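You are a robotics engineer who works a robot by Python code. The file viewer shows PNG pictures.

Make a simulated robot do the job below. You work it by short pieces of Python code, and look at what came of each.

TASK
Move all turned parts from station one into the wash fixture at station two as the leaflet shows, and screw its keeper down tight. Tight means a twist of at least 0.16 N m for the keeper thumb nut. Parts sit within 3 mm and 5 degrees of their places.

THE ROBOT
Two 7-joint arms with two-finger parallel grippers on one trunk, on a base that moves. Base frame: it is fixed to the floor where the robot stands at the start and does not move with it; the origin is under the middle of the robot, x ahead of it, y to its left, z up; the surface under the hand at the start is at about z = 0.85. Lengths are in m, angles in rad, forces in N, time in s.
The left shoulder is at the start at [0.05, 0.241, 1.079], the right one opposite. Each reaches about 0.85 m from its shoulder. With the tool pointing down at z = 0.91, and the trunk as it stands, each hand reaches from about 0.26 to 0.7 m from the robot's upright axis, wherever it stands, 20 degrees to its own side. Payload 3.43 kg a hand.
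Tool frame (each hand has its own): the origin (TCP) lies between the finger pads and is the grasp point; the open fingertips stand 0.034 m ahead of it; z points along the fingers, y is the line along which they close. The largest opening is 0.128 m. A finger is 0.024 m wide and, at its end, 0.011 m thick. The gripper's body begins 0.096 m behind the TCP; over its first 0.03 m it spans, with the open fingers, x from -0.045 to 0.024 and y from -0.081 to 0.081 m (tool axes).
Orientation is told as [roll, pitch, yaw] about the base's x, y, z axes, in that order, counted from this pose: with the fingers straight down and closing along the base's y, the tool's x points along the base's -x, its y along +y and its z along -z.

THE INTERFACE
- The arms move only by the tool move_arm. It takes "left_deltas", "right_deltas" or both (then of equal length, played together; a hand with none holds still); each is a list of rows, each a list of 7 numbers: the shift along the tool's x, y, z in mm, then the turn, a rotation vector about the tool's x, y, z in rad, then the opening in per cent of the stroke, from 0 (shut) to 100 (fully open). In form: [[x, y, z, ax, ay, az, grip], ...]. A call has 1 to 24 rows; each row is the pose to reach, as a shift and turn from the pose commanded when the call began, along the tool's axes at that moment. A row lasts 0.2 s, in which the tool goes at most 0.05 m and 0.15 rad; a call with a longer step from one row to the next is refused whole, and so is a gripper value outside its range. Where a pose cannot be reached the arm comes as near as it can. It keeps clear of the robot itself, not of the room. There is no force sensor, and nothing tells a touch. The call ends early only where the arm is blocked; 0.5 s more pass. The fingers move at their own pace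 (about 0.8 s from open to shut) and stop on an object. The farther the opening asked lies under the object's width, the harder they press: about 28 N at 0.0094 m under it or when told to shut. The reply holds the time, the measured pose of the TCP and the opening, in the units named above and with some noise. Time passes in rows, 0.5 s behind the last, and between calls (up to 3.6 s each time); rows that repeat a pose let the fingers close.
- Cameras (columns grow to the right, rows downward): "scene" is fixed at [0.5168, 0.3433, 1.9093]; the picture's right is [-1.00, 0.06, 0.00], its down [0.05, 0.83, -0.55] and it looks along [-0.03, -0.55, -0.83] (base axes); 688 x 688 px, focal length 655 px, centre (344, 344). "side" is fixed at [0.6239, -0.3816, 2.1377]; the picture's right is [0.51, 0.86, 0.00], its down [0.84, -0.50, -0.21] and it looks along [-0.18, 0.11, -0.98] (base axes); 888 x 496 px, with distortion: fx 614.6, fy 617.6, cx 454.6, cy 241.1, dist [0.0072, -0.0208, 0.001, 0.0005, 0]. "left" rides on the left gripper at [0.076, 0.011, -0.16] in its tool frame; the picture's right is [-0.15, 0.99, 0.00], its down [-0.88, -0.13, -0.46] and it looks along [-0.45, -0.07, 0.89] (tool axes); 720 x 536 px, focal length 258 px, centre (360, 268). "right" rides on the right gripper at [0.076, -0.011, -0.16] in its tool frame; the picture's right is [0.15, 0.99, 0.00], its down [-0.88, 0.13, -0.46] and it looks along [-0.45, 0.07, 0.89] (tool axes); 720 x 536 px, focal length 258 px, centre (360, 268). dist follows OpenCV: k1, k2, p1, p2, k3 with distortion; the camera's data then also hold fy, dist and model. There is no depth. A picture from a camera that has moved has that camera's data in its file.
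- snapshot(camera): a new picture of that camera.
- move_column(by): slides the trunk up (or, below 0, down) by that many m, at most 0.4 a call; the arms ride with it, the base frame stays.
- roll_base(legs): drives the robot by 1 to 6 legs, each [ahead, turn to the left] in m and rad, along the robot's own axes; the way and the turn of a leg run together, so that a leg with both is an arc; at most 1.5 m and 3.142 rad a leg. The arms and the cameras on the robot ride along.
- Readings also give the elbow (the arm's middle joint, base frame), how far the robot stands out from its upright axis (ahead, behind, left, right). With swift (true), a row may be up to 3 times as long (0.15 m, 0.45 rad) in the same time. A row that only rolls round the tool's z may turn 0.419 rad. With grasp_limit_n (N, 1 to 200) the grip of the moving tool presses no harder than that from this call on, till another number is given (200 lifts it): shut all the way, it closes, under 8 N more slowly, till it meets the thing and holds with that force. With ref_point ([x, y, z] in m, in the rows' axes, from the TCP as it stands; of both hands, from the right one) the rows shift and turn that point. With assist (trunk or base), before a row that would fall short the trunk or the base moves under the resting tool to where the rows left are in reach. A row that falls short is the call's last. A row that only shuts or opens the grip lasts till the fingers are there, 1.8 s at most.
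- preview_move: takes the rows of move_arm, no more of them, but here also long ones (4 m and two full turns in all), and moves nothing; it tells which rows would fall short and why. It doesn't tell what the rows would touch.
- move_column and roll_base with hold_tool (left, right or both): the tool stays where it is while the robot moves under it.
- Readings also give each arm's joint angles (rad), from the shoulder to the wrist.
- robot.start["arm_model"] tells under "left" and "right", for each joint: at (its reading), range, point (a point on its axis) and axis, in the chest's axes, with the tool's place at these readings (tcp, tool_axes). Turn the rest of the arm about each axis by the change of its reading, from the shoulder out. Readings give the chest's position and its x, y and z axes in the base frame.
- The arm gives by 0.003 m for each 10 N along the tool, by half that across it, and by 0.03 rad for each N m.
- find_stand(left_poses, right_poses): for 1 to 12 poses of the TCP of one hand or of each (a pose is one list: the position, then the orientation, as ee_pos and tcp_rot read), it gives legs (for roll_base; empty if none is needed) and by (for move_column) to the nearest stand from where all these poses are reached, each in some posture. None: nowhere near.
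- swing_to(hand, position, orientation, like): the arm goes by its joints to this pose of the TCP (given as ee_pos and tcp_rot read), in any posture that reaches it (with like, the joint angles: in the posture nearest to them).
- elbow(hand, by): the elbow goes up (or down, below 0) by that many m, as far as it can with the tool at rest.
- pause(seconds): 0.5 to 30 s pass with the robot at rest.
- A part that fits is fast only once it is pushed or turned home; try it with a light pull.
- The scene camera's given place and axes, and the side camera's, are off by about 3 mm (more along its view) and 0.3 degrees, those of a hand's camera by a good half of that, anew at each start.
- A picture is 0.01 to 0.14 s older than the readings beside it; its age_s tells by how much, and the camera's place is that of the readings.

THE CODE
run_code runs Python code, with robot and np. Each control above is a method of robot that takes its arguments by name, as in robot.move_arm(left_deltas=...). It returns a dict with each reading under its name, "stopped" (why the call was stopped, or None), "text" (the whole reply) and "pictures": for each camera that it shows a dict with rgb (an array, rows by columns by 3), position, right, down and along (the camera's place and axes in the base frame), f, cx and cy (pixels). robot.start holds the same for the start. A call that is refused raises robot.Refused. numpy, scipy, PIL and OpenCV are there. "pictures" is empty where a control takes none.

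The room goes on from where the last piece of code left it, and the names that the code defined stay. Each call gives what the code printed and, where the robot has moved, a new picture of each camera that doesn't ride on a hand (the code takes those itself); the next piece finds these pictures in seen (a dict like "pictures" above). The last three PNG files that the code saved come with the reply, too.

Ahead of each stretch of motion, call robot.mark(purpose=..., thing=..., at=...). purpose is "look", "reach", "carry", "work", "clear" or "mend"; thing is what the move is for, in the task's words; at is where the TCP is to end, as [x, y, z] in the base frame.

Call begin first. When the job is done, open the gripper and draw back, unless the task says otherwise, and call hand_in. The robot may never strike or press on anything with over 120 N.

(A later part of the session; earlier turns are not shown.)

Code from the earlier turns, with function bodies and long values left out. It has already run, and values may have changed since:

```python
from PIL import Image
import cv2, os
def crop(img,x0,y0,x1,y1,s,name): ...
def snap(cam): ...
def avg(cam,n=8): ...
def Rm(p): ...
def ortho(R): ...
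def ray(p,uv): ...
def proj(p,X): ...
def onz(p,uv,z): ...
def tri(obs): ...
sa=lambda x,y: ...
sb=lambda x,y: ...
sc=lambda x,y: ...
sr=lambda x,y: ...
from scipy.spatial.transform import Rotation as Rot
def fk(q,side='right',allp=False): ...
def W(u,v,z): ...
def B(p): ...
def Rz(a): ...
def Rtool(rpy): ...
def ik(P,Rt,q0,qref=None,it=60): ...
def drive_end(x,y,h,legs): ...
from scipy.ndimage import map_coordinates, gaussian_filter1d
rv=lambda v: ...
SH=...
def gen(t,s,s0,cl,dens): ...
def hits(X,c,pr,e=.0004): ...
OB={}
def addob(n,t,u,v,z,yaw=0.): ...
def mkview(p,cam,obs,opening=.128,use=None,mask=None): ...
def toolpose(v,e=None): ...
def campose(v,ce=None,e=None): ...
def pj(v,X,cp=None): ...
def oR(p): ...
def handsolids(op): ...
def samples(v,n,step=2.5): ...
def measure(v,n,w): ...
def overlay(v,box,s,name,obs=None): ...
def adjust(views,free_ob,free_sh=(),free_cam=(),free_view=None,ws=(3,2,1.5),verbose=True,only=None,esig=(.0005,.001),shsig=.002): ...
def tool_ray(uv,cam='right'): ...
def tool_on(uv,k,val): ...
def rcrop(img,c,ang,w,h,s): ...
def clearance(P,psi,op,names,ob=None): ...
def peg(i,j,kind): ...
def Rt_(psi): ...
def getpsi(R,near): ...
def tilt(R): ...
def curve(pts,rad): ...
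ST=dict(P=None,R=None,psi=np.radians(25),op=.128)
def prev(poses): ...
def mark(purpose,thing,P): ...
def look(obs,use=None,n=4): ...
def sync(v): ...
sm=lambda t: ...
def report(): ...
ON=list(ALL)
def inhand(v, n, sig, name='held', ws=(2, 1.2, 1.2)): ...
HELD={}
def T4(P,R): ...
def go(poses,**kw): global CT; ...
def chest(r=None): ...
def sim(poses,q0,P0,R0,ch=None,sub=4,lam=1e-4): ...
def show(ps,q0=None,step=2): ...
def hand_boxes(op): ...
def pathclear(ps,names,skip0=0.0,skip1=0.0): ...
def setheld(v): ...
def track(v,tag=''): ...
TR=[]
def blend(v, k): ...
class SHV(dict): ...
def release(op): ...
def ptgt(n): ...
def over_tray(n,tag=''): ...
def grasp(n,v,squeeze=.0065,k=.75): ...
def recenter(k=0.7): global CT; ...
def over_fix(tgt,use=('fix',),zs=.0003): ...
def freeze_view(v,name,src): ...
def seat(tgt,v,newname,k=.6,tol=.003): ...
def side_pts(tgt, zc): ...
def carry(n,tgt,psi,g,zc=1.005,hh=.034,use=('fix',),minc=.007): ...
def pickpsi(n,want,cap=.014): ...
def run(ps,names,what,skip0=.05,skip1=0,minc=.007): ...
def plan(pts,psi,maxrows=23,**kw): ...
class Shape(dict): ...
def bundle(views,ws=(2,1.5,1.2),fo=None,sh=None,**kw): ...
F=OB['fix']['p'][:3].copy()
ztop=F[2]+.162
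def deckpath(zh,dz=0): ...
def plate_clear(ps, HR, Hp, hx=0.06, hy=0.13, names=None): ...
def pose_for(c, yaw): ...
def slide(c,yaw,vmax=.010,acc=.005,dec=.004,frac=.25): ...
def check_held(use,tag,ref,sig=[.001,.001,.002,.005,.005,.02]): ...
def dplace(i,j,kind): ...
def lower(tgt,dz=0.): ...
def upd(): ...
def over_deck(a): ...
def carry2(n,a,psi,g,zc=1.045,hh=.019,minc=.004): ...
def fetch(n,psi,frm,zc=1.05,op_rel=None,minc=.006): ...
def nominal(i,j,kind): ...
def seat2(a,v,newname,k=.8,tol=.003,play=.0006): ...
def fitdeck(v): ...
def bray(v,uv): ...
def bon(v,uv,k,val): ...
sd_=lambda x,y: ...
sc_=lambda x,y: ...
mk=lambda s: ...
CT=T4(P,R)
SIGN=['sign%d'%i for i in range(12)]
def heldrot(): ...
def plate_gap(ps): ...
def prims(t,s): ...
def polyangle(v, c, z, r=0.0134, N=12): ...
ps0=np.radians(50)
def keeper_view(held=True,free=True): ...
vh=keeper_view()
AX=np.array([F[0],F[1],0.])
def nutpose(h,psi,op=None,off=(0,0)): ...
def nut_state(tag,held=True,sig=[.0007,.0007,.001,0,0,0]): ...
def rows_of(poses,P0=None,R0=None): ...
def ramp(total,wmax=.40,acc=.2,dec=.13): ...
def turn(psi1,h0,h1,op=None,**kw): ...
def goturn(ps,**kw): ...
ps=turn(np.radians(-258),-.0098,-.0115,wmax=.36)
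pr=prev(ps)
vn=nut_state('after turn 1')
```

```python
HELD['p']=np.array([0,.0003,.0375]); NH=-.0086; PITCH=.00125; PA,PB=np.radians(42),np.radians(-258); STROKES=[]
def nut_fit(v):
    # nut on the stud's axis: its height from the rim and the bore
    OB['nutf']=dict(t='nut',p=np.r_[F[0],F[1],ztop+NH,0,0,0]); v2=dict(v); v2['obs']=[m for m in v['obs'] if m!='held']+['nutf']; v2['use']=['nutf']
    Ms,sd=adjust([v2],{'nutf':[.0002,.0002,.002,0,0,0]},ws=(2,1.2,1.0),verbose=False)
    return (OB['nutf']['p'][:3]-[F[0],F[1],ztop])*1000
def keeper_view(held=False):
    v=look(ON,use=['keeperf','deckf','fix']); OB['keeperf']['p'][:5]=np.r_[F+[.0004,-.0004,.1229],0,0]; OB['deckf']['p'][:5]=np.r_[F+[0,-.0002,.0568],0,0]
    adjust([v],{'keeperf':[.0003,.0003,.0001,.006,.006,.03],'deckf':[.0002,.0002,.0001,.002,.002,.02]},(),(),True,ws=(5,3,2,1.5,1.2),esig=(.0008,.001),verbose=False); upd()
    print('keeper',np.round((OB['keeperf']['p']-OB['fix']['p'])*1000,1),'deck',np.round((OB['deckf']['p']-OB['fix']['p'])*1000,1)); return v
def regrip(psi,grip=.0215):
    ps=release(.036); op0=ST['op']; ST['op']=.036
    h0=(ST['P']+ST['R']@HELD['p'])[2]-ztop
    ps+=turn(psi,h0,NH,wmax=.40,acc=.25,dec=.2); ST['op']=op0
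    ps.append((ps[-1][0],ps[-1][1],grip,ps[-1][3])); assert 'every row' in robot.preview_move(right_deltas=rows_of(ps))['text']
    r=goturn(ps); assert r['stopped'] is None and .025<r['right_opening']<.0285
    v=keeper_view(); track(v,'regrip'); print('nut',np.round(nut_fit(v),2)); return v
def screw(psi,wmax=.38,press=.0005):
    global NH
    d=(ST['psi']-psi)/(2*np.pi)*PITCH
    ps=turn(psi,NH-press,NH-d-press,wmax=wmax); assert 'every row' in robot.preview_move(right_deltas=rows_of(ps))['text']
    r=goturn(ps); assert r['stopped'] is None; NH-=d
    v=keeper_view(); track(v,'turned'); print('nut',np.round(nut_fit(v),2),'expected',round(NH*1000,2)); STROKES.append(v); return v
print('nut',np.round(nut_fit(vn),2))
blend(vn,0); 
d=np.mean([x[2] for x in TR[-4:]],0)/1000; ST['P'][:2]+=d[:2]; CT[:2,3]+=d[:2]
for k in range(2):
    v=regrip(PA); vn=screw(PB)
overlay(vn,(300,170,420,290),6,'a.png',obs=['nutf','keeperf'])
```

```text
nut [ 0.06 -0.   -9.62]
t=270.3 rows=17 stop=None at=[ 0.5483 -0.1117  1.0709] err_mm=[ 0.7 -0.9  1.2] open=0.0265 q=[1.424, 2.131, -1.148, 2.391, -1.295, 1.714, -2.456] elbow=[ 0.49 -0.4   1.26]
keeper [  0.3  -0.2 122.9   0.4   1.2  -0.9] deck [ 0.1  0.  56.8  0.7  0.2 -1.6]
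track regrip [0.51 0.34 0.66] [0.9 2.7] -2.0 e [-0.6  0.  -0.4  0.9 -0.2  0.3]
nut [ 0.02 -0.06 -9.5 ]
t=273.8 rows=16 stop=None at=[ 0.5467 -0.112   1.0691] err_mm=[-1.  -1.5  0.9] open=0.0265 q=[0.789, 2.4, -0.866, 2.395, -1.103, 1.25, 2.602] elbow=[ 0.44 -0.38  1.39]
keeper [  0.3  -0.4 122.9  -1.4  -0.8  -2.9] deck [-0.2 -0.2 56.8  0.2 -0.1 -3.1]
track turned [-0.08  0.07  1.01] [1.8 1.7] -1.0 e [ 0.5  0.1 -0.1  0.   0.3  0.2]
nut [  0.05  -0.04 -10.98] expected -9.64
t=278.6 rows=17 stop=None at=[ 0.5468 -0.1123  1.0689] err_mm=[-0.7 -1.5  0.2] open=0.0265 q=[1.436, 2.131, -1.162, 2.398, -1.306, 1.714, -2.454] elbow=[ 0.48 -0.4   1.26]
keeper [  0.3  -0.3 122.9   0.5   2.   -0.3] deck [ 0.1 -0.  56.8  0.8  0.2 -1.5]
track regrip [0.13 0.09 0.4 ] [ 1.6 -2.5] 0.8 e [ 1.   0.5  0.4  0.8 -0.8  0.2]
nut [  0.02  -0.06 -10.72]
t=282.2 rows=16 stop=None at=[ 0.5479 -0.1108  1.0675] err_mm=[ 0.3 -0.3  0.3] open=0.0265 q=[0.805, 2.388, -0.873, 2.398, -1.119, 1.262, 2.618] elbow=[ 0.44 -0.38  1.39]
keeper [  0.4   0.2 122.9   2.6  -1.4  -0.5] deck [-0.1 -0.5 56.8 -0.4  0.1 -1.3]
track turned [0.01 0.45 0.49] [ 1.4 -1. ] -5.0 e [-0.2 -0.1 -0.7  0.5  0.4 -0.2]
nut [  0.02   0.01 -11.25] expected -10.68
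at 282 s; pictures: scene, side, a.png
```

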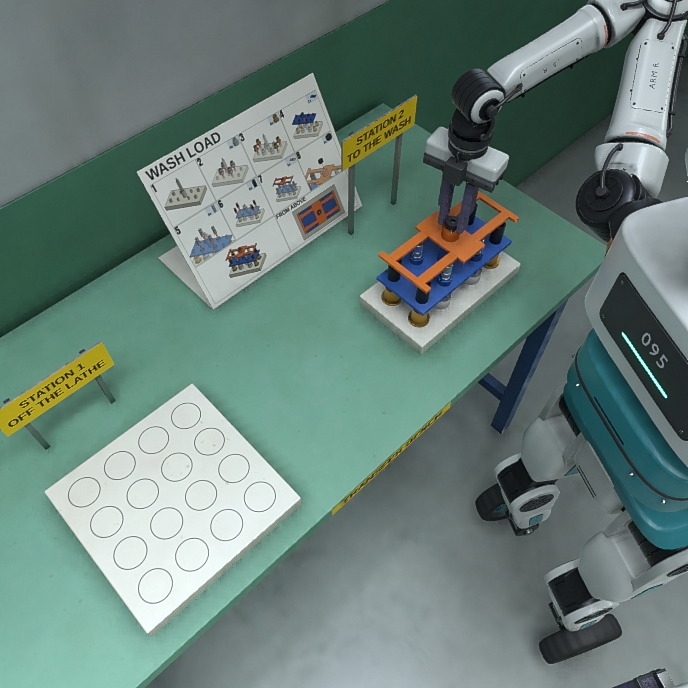

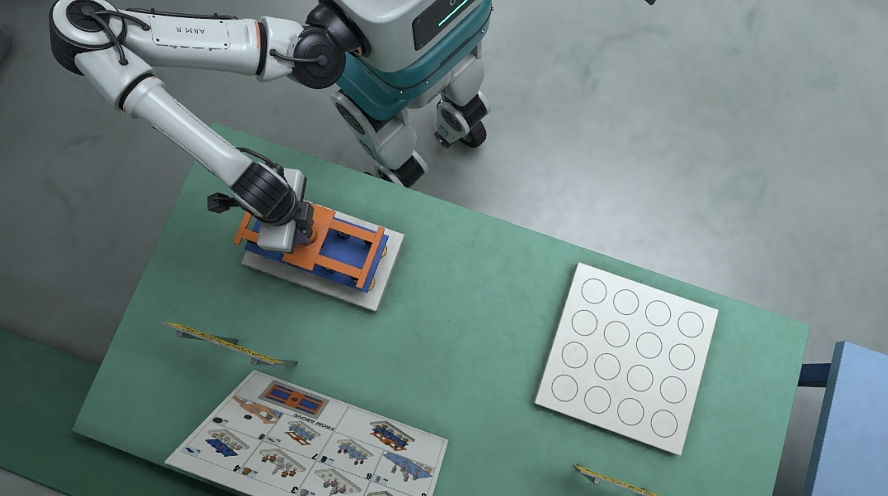

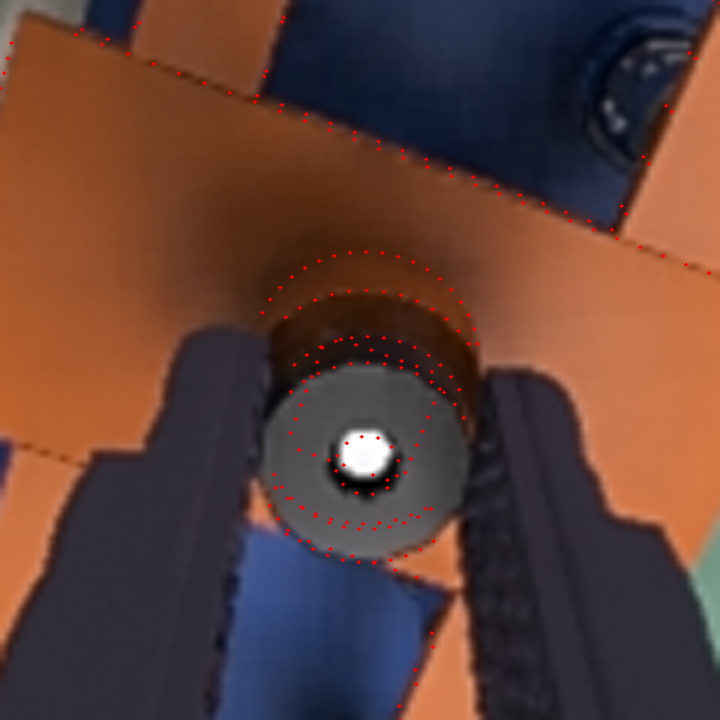

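```python
NH=-.0113
def nut_fit(v):
    OB['nutf']=dict(t='nut',p=np.r_[F[0],F[1],ztop+NH,0,0,0]); v2=dict(v); v2['use']=['nutf']
    Ms,sd=adjust([v2],{'nutf':[.0001,.0001,.002,0,0,0]},ws=(2,1.2,1.0),verbose=False)
    return (OB['nutf']['p'][:3]-[F[0],F[1],ztop])*1000
ON.append('nutf')
for k in range(2):
    v=regrip(PA); vn=screw(PB)
overlay(vn,(300,170,420,290),6,'a.png',obs=['nutf','keeperf'])
Sx=avg('scene',10); crop(Sx['rgb'],420,195,485,260,12,'b.png')
```

```text
t=286.9 rows=17 stop=None at=[ 0.5477 -0.1116  1.0677] err_mm=[ 0.1 -0.8  0.7] open=0.0265 q=[1.449, 2.133, -1.18, 2.4, -1.314, 1.712, -2.457] elbow=[ 0.48 -0.4   1.25]
keeper [  0.5  -0.3 122.9   0.9   2.9  -1. ] deck [ 0.2  0.  56.8  0.6  0.2 -1.8]
track regrip [0.41 0.04 0.17] [ 2.5 -0.7] 1.6 e [ 0.   0.   0.4  0.6 -0.5  0.3]
nut [  0.02  -0.02 -11.5 ]
t=290.5 rows=16 stop=None at=[ 0.5487 -0.1113  1.0666] err_mm=[ 1.1 -0.8  1.1] open=0.0265 q=[0.819, 2.375, -0.881, 2.396, -1.129, 1.272, 2.625] elbow=[ 0.44 -0.38  1.38]
keeper [  0.2  -0.4 122.9  -1.1   0.7  -1.8] deck [-0.1 -0.2 56.8  0.5 -0.1 -2.9]
track turned [-0.09 -0.08  0.8 ] [0.9 1.1] -5.3 e [ 1.  -0.1 -0.2 -0.1  0.2 -0.3]
nut [ -0.    -0.01 -12.83] expected -12.34
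t=295.3 rows=17 stop=None at=[ 0.5488 -0.1113  1.0674] err_mm=[ 1.2 -0.5  1.4] open=0.0265 q=[1.445, 2.133, -1.18, 2.4, -1.314, 1.709, -2.457] elbow=[ 0.48 -0.4   1.26]
keeper [  0.5  -0.4 122.9   0.6   2.7  -0.4] deck [ 0.1 -0.  56.8  0.6  0.1 -1.5]
track regrip [0.89 0.15 1.35] [3.7 0.6] 1.7 e [ 1.8  1.1  1.   0.5 -1.   0.2]
nut [  0.02  -0.02 -12.54]
t=298.9 rows=16 stop=None at=[ 0.5484 -0.1111  1.0645] err_mm=[ 0.7 -0.6  0. ] open=0.0272 q=[0.827, 2.368, -0.888, 2.402, -1.141, 1.276, 2.625] elbow=[ 0.44 -0.38  1.38]
keeper [  0.3  -0.4 122.9  -2.7  -0.4   0.4] deck [-0.1 -0.2 56.8  0.4 -0.  -0.7]
track turned [-0.01 -0.16  0.6 ] [-0.5 -0.1] 5.1 e [ 1.2  0.1 -0.5  0.  -0.  -0.5]
nut [  0.02  -0.   -14.  ] expected -13.38
at 299 s; pictures: scene, side, a.png, b.png
```

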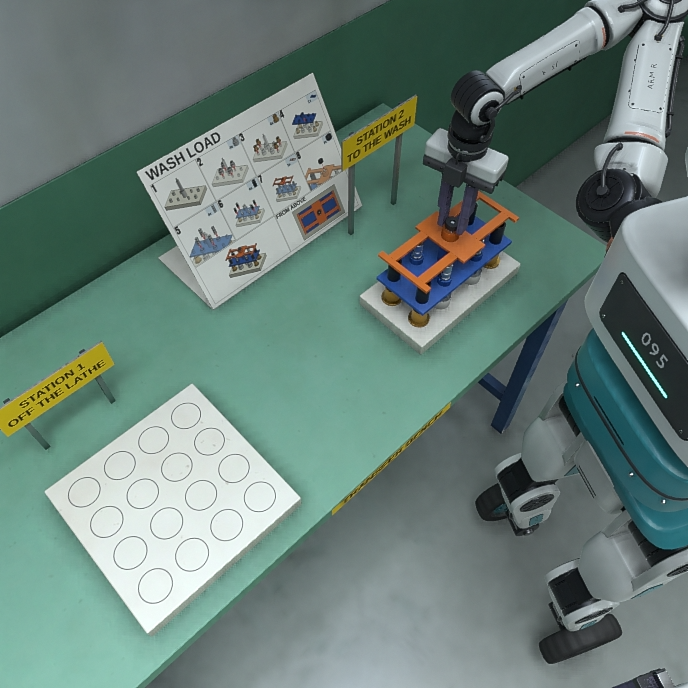

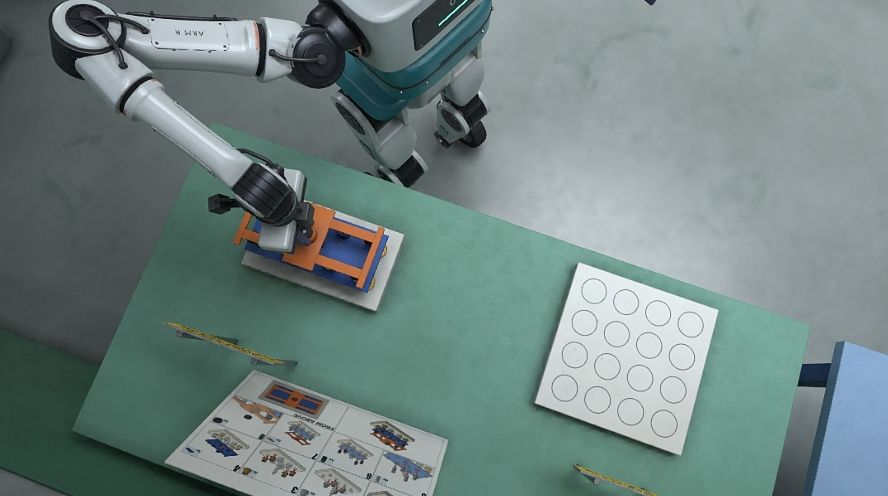

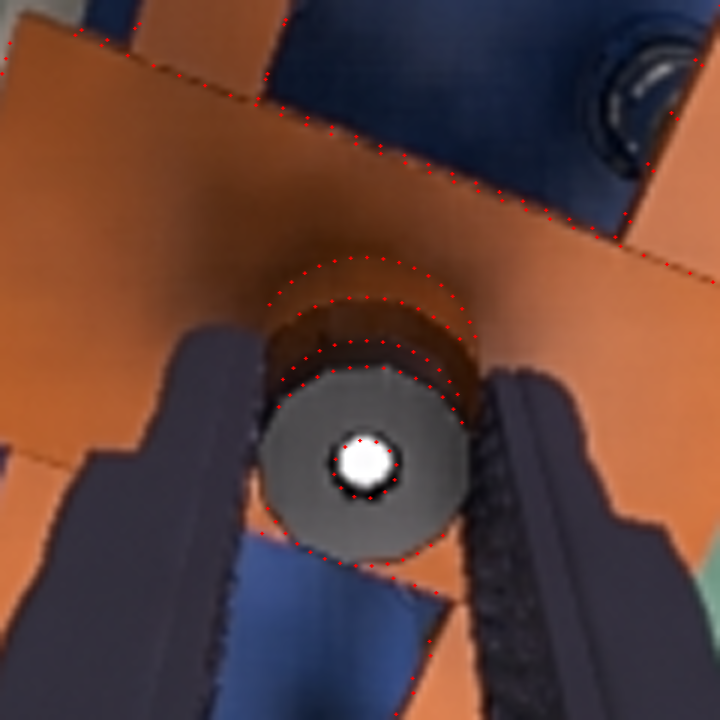

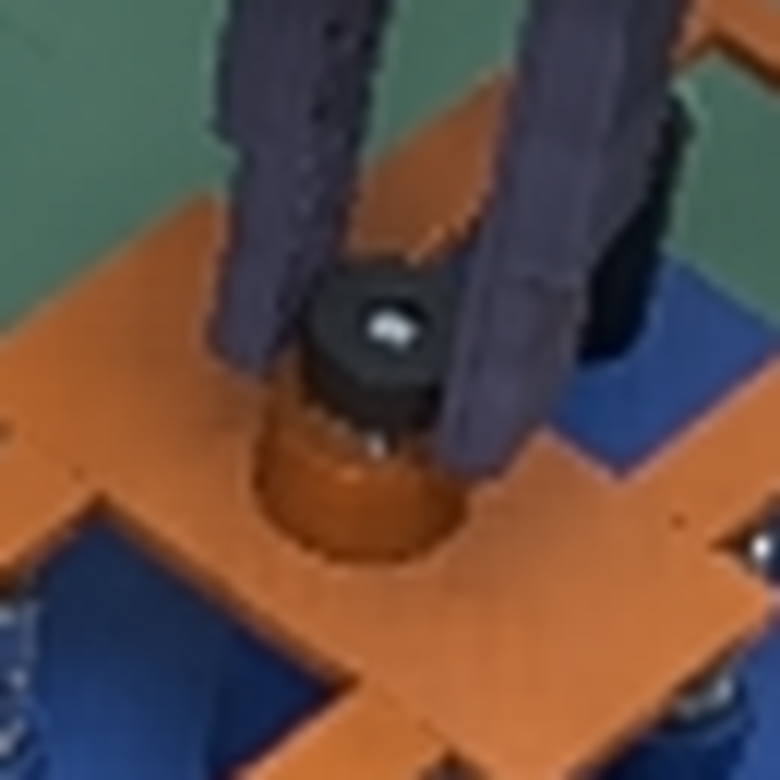

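```python
def nutangle(v,h):
    # match a drawn twelve-sided rim and bore against the picture; angle of a corner in the bench frame
    c=np.array([F[0],F[1]]); z=ztop+h+SH['nut']['h']
    a=np.arange(0,2*np.pi,np.radians(2)); out=[]
    for r0,Ns in((.0135,(12,)),(.0042,(6,8,12))):
        rs=np.arange(r0-.0013,r0+.0013,.00005)
        X=np.stack([c[0]+rs[None]*np.cos(a)[:,None],c[1]+rs[None]*np.sin(a)[:,None],np.full((len(a),len(rs)),z)],-1)
        uv=pj(v,X.reshape(-1,3)); im=v['img'][150:320,280:440]
        pr=np.stack([map_coordinates(im[...,k],[uv[:,1]-150,uv[:,0]-280],order=3).reshape(len(a),-1) for k in range(3)],-1)
        g=np.linalg.norm(gaussian_filter1d(pr,4,axis=1,order=1),axis=2); gm=g.max(1); g2=np.maximum(g-.6*gm[:,None],0)**2; rr=(g2*rs).sum(1)/(g2.sum(1)+1e-12)
        psi=getpsi(toolpose(v)[1],0); ok=np.abs(np.sin(a-psi))<(.85 if r0>.01 else 2)
        for N in Ns:
            A=np.c_[np.ones(len(a)),np.cos(a),np.sin(a),np.cos(2*a),np.sin(2*a),np.cos(3*a),np.sin(3*a),np.cos(N*a),np.sin(N*a)][ok]; co=np.linalg.lstsq(A,rr[ok],rcond=None)[0]
            out.append((N,round(float(np.degrees(np.arctan2(co[8],co[7])/N)%(360/N)),1),round(float(np.hypot(co[7],co[8])*1000),3)))
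    return out
for q,h in zip(STROKES,(-.0109,-.0115,-.0128,-.014)):
    print(round(np.degrees(getpsi(toolpose(q)[1],-4.5)),2),q['read']['right_opening'],q['read']['right_tcp_rot'],nutangle(q,h))
ims=[cv2.resize(np.clip(q['img'][220:275,333:388]*2,0,255).astype(np.uint8),None,fx=7,fy=7,interpolation=cv2.INTER_LANCZOS4) for q in STROKES]
Image.fromarray(np.hstack(ims)).save('a.png')
```

```text
-258.06 0.0265 [0.003, -0.004, 0.912] [(12, 27.2, 0.194), (6, 21.7, 0.078), (8, 13.1, 0.079), (12, 26.7, 0.047)]
-258.29 0.0265 [-0.001, -0.002, 0.911] [(12, 24.4, 0.1), (6, 55.2, 0.067), (8, 15.7, 0.175), (12, 24.6, 0.027)]
-258.31 0.0265 [0.002, -0.002, 0.908] [(12, 26.3, 0.25), (6, 57.2, 0.076), (8, 42.5, 0.05), (12, 24.3, 0.023)]
-257.71 0.0272 [0.001, 0.002, 0.918] [(12, 10.8, 0.112), (6, 14.2, 0.046), (8, 25.9, 0.065), (12, 7.5, 0.035)]
at 299 s; pictures: a.png
```

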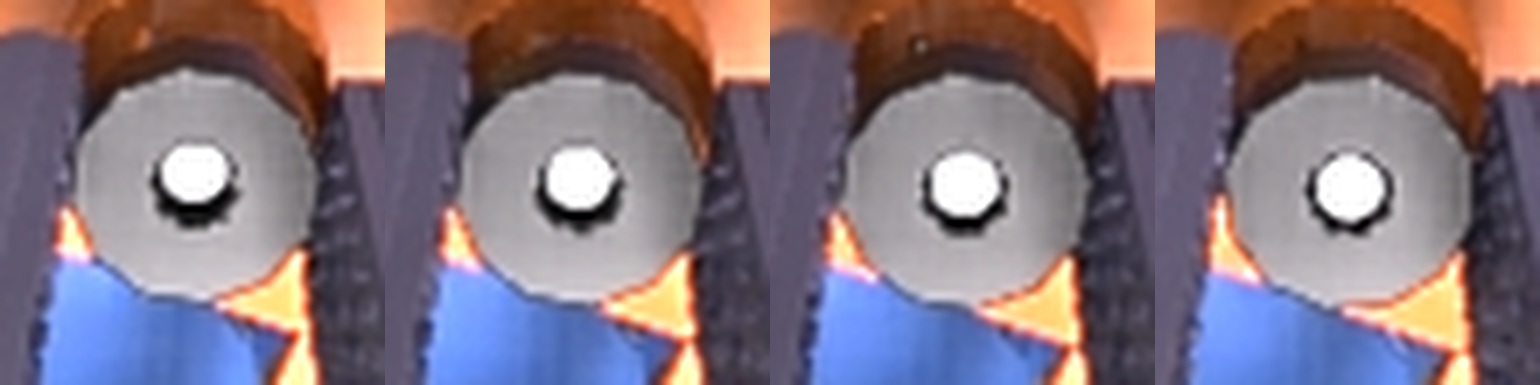

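```python
NH=-.0135
p0=ST['psi']; ps=[nutpose(NH-.0004,p0-np.radians(a)) for a in(4,10,15,17)]
assert 'every row' in prev(ps)['text']
r=goturn(ps); v=keeper_view(); track(v,'check'); print('nut',np.round(nut_fit(v),2),nutangle(v,-.014),np.degrees(getpsi(toolpose(v)[1],-4.7)))
ims=[cv2.resize(np.clip(q['img'][220:275,333:388]*2,0,255).astype(np.uint8),None,fx=7,fy=7,interpolation=cv2.INTER_LANCZOS4) for q in (STROKES[-1],v)]
Image.fromarray(np.hstack(ims)).save('a.png')
```

```text
preview 4 every row is in reach
t=299.9 rows=4 stop=None at=[ 0.5483 -0.1115  1.0644] err_mm=[ 0.7 -0.8 -0. ] open=0.0266 q=[0.77, 2.403, -0.873, 2.402, -1.115, 1.225, 2.897] elbow=[ 0.44 -0.38  1.4 ]
keeper [  0.3  -0.2 122.9   0.5   0.1  -1.5] deck [ 0.  -0.3 56.8  0.4  0.1 -2.2]
track check [-0.13 -0.19  0.43] [-2.4 -1.5] 2.6 e [-0.   0.   0.4  0.   0.2 -0.1]
nut [ -0.    -0.   -13.17] [(12, 8.1, 0.118), (6, 37.0, 0.041), (8, 9.2, 0.041), (12, 8.1, 0.037)] -274.85160508660204
at 300 s; pictures: scene, side, a.png
```

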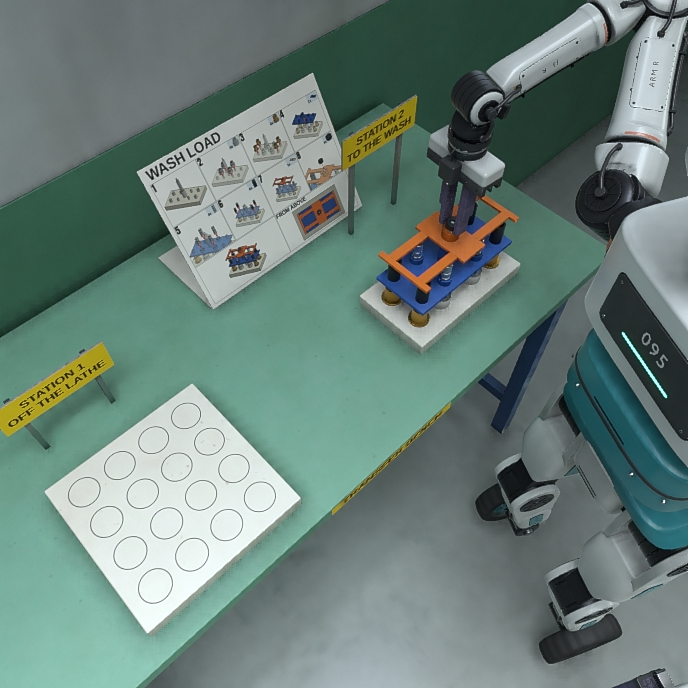

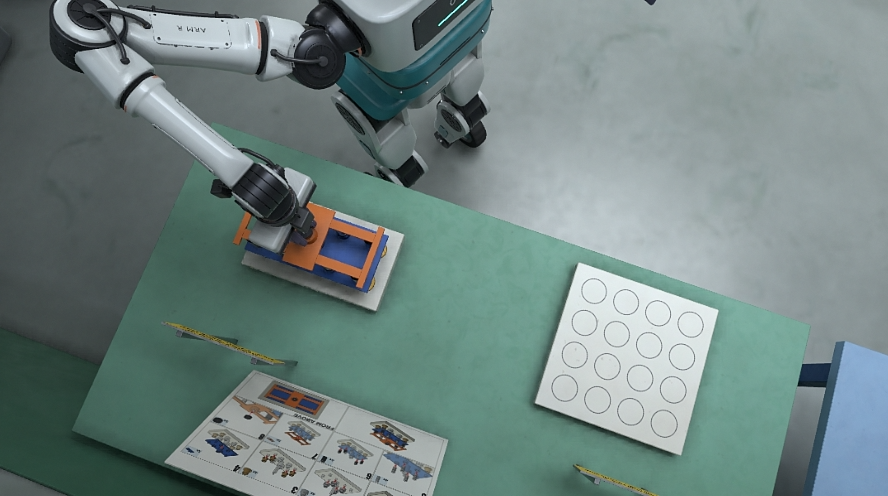

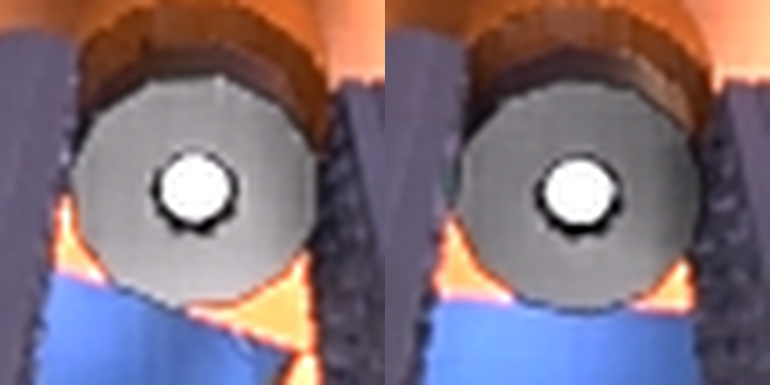

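```python
for t in TR[-16:]:
    print(t[0],np.round(t[2],2),np.round(t[3],1),round(float(t[4]),1),t[5][-1])
v0=keeper_view(); track(v0,'before firm'); print('nut',np.round(nut_fit(v0),2), nutangle(v0,NH))
from PIL import Image
im=np.clip(v0['img'],0,255).astype(np.uint8)
Image.fromarray(im[120:360,240:480]).resize((960,960),Image.LANCZOS).save('/tmp/n0.png')
```

```text
keeper home [0.12 0.1  2.47] [-0.9 -1.3] -0.1 1.403
hover nut [ 0.59 -0.79  0.79] [-3.7  0.1] -2.4 -0.003
grasp nut [ 0.33 -0.49 -0.46] [ 0.1 -2.6] 0.7 0.131
nut over stud [ 0.11 -0.41  0.15] [-0.   2.4] -0.1 -2.604
on stud [ 0.74 -0.56  0.1 ] [-0.4  3.6] -1.3 -2.609
on stud [ 0.61 -0.64  1.46] [0.5 4.5] -2.3 -2.611
after turn 1 [ 0.44 -0.65  3.15] [-3.9  0.6] -4.7 2.606
regrip [0.51 0.34 0.66] [0.9 2.7] -2.0 -2.456
turned [-0.08  0.07  1.01] [1.8 1.7] -1.0 2.602
regrip [0.13 0.09 0.4 ] [ 1.6 -2.5] 0.8 -2.454
turned [0.01 0.45 0.49] [ 1.4 -1. ] -5.0 2.618
regrip [0.41 0.04 0.17] [ 2.5 -0.7] 1.6 -2.457
turned [-0.09 -0.08  0.8 ] [0.9 1.1] -5.3 2.625
regrip [0.89 0.15 1.35] [3.7 0.6] 1.7 -2.457
turned [-0.01 -0.16  0.6 ] [-0.5 -0.1] 5.1 2.625
check [-0.13 -0.19  0.43] [-2.4 -1.5] 2.6 2.897
keeper [  0.3  -0.3 122.9   0.3   0.1  -1.5] deck [ 0.  -0.3 56.8  0.4  0.1 -2.5]
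track before firm [-0.14 -0.2   0.46] [-2.4 -1.5] 2.6 e [-0.  -0.   0.4  0.   0.2 -0.1]
nut [  0.    -0.   -13.17] [(12, 7.5, 0.096), (6, 8.0, 0.027), (8, 40.8, 0.04), (12, 24.4, 0.006)]
at 300 s; pictures: n0.png
```

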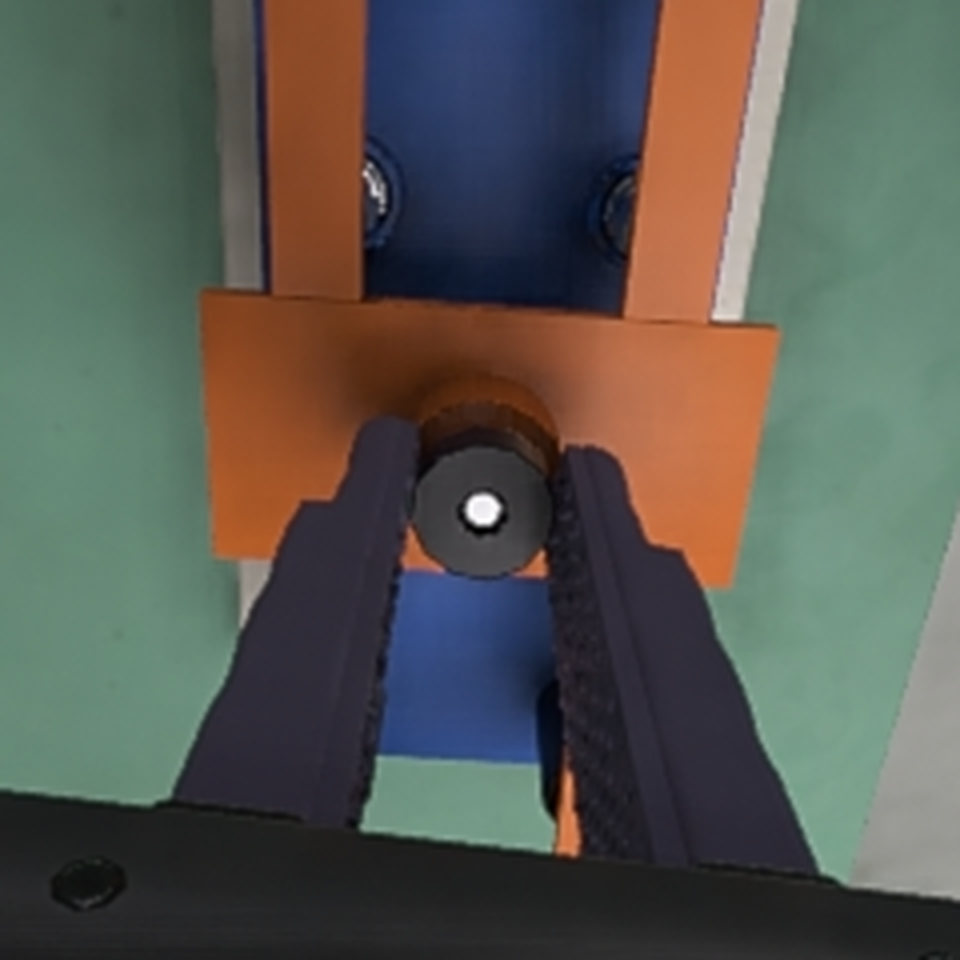

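```python
mark('work','keeper thumb nut',ST['P'])
ps=release(.016)
op0=ST['op']; ST['op']=.016
h0=(ST['P']+ST['R']@HELD['p'])[2]-ztop
p0=ST['psi']
ps+=[nutpose(h0,p0-d,.016) for d in (.05,.105,.14)]
ST['op']=op0
print(np.round(rows_of(ps),3))
pr=robot.preview_move(right_deltas=rows_of(ps)); print(pr['text'])
assert 'every row' in pr['text'] and np.abs(np.array(rows_of(ps))[:,:3]).max()<1.0
r=go(ps)
v1=keeper_view(); track(v1,'firm'); print('nut',np.round(nut_fit(v1),2), nutangle(v1,NH))
print(r['text'])
im=np.clip(v1['img'],0,255).astype(np.uint8)
Image.fromarray(im[120:360,240:480]).resize((960,960),Image.LANCZOS).save('/tmp/n1.png')
```

```text
[[ 0.     0.     0.     0.     0.     0.    12.5  ]
 [ 0.015  0.     0.     0.     0.     0.05  12.5  ]
 [ 0.031  0.002  0.     0.     0.     0.105 12.5  ]
 [ 0.042  0.003  0.     0.     0.     0.14  12.5  ]]
every row is in reach
t=301.3 rows=4 stop=None at=[ 0.5484 -0.111   1.0644] err_mm=[ 0.8 -0.4 -0. ] open=0.0263 q=[0.709, 2.442, -0.853, 2.398, -1.077, 1.176, 3.0] elbow=[ 0.43 -0.37  1.41]
keeper [  0.3  -0.2 122.9   1.6   2.1  -1.2] deck [ 0.1 -0.3 56.8  0.5 -0.2  0.9]
track firm [0.09 0.33 0.52] [-3.1  0.6] 8.5 e [ 0.6 -0.4 -0.9 -0.  -0.2  0.1]
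nut [  0.    -0.01 -12.96] [(12, 3.4, 0.167), (6, 48.1, 0.102), (8, 12.4, 0.054), (12, 25.4, 0.027)]
time_s: 301.3
left_ee_pos: [0.2025, 0.3526, 1.1221]
left_tcp_rot: [-0.001, 0.0, 0.255]
left_opening: 0.1278
left_joint angles: [1.831, 1.435, -1.391, 2.058, -1.325, 1.936, -2.468]
left_elbow: [-0.0601, 0.4475, 1.2476]
right_ee_pos: [0.2709, -0.4896, 1.0644]
right_tcp_rot: [-0.001, 0.003, 0.488]
right_opening: 0.0263
right_joint angles: [0.709, 2.442, -0.853, 2.398, -1.077, 1.176, 3.0]
right_elbow: [0.0012, -0.5665, 1.41]
right joints allow a turn about the tool's z of: [0.0, -6.109]
trunk travel left (down, up): [-0.399, 0.002]
robot x, y, heading: [-0.0262, -0.1091, 0.254]
stands out: [0.387, 0.28, 0.608, 0.523]
chest position: [-0.0271, -0.1073, 1.2283]
chest axes: [[0.9679, 0.2515, -0.0001], [-0.2515, 0.9679, -0.0002], [0.0001, 0.0002, 1.0]]
at 301 s; pictures: scene, side, n1.png
```

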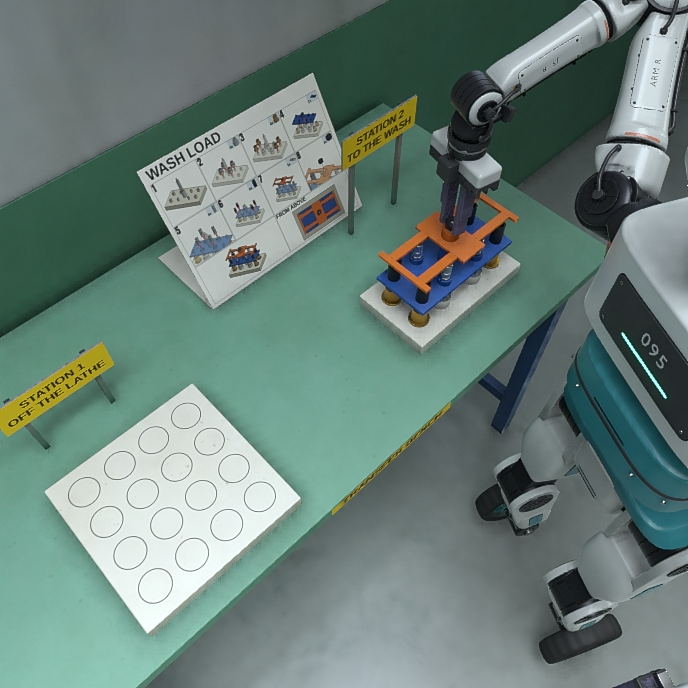

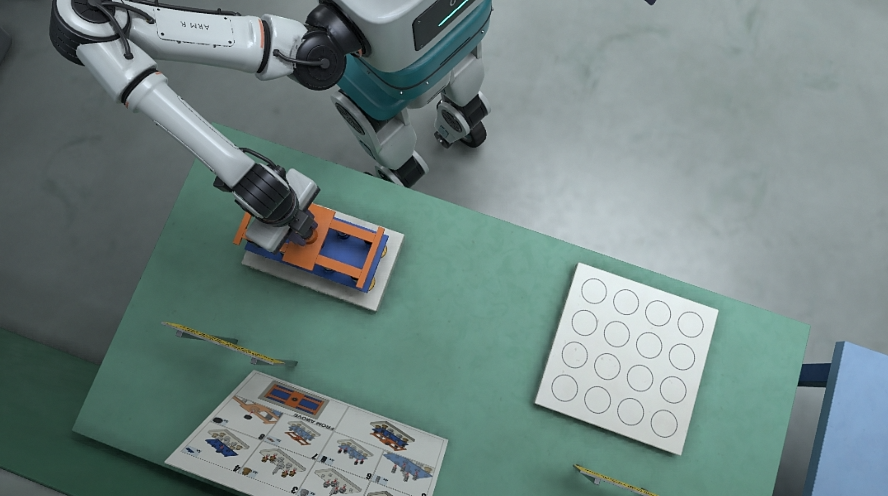

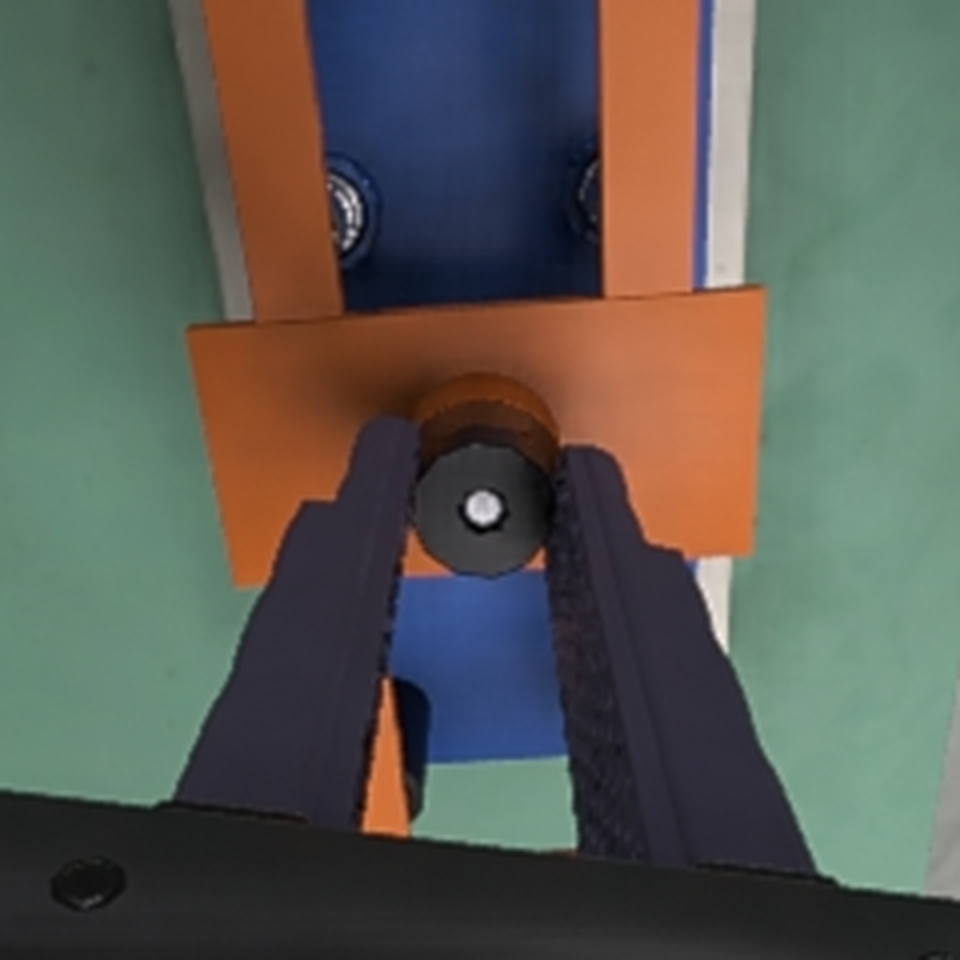

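```python
P0=ST['P'].copy(); Pend=np.array([.47,-.13,1.17])
rel=release(.05); op0=ST['op']; ST['op']=.05
ps=rel+plan([P0+[0,0,.075],Pend],np.radians(-255),op=.10,rad=.04,s0=.04)
ST['op']=op0
for p in ps: print(np.round(p[0],4),round(float(p[2]),4),round(float(np.degrees(p[3])),1))
mv=run(ps,SIGN,'draw back',skip0=.0)
```

```text
[ 0.5477 -0.1107  1.0644] 0.05 -283.0
[ 0.5477 -0.1107  1.0755] 0.1 -283.0
[ 0.5476 -0.1107  1.1012] 0.1 -283.0
[ 0.5399 -0.1126  1.1309] 0.1 -276.8
[ 0.5204 -0.1175  1.1495] 0.1 -269.0
[ 0.4958 -0.1236  1.1599] 0.1 -261.3
[ 0.4779 -0.128   1.1669] 0.1 -256.0
[ 0.47 -0.13  1.17] 0.1 -255.0
draw back rows 8 {} clear (np.float64(0.1406), 'sign9', array([ 0.548, -0.111,  1.064])) every row is in reach
at 301 s; pictures: scene, side
```

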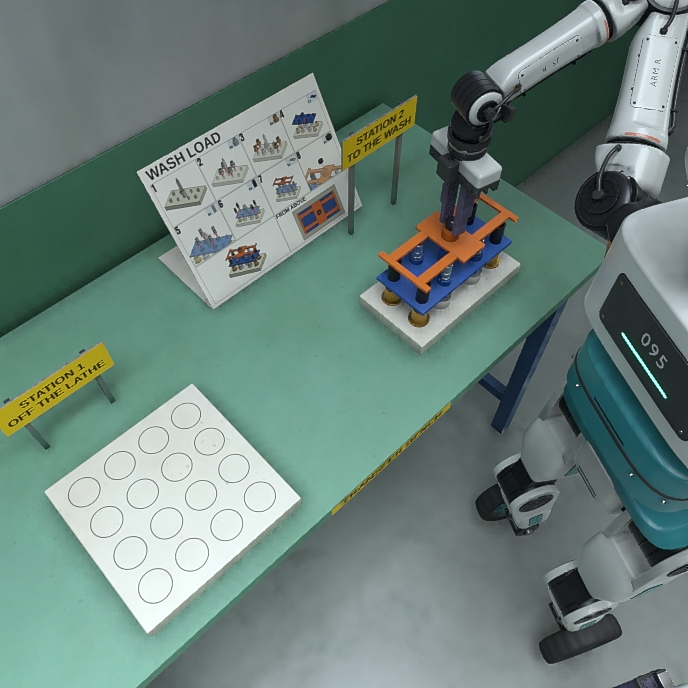

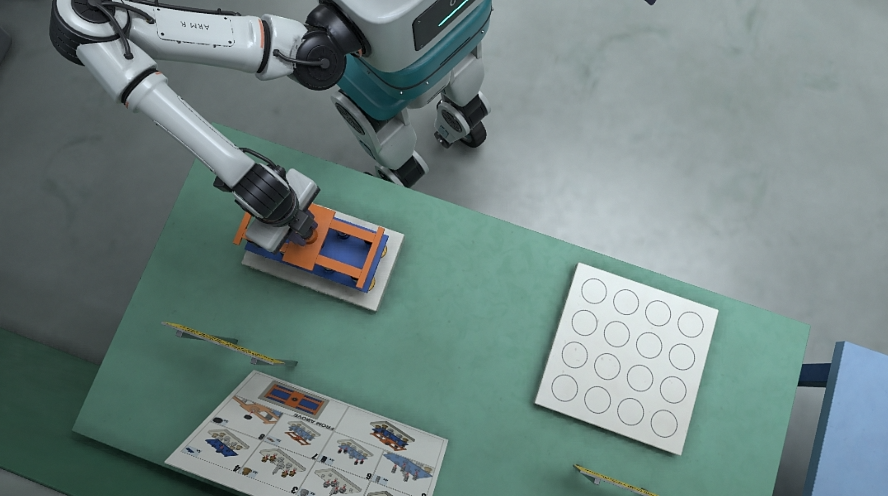

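```python
mark('clear','keeper thumb nut',Pend)
r=mv()
v2=keeper_view(); print('nut',np.round(nut_fit(v2),2))
im=np.clip(v2['img'],0,255).astype(np.uint8)
Image.fromarray(im).resize((1440,1072),Image.LANCZOS).save('/tmp/f_hand.png')
s=np.mean([robot.snapshot(camera='scene')['pictures']['scene']['rgb'].astype(float) for _ in range(6)],0).astype(np.uint8)
Image.fromarray(s[170:370,340:540]).resize((1000,1000),Image.LANCZOS).save('/tmp/f_scene.png')
Image.fromarray(s[60:320,125:385]).resize((1170,1170),Image.LANCZOS).save('/tmp/f_leaf.png')
```

```text
t=303.9 rows=8 stop=None at=[ 0.4686 -0.1301  1.1707] err_mm=[-1.4 -0.1  0.7] open=0.1003 q=[1.101, 2.412, -0.478, 2.443, -0.759, 1.738, 2.728] elbow=[ 0.41 -0.42  1.34]
keeper [  0.3   0.1 122.9   1.9   0.7   0.3] deck [ 0.1 -0.2 56.8  0.2  0.1 -1.4]
nut [ -0.     0.01 -13.37]
at 304 s; pictures: scene, side, f_hand.png, f_scene.png, f_leaf.png
```

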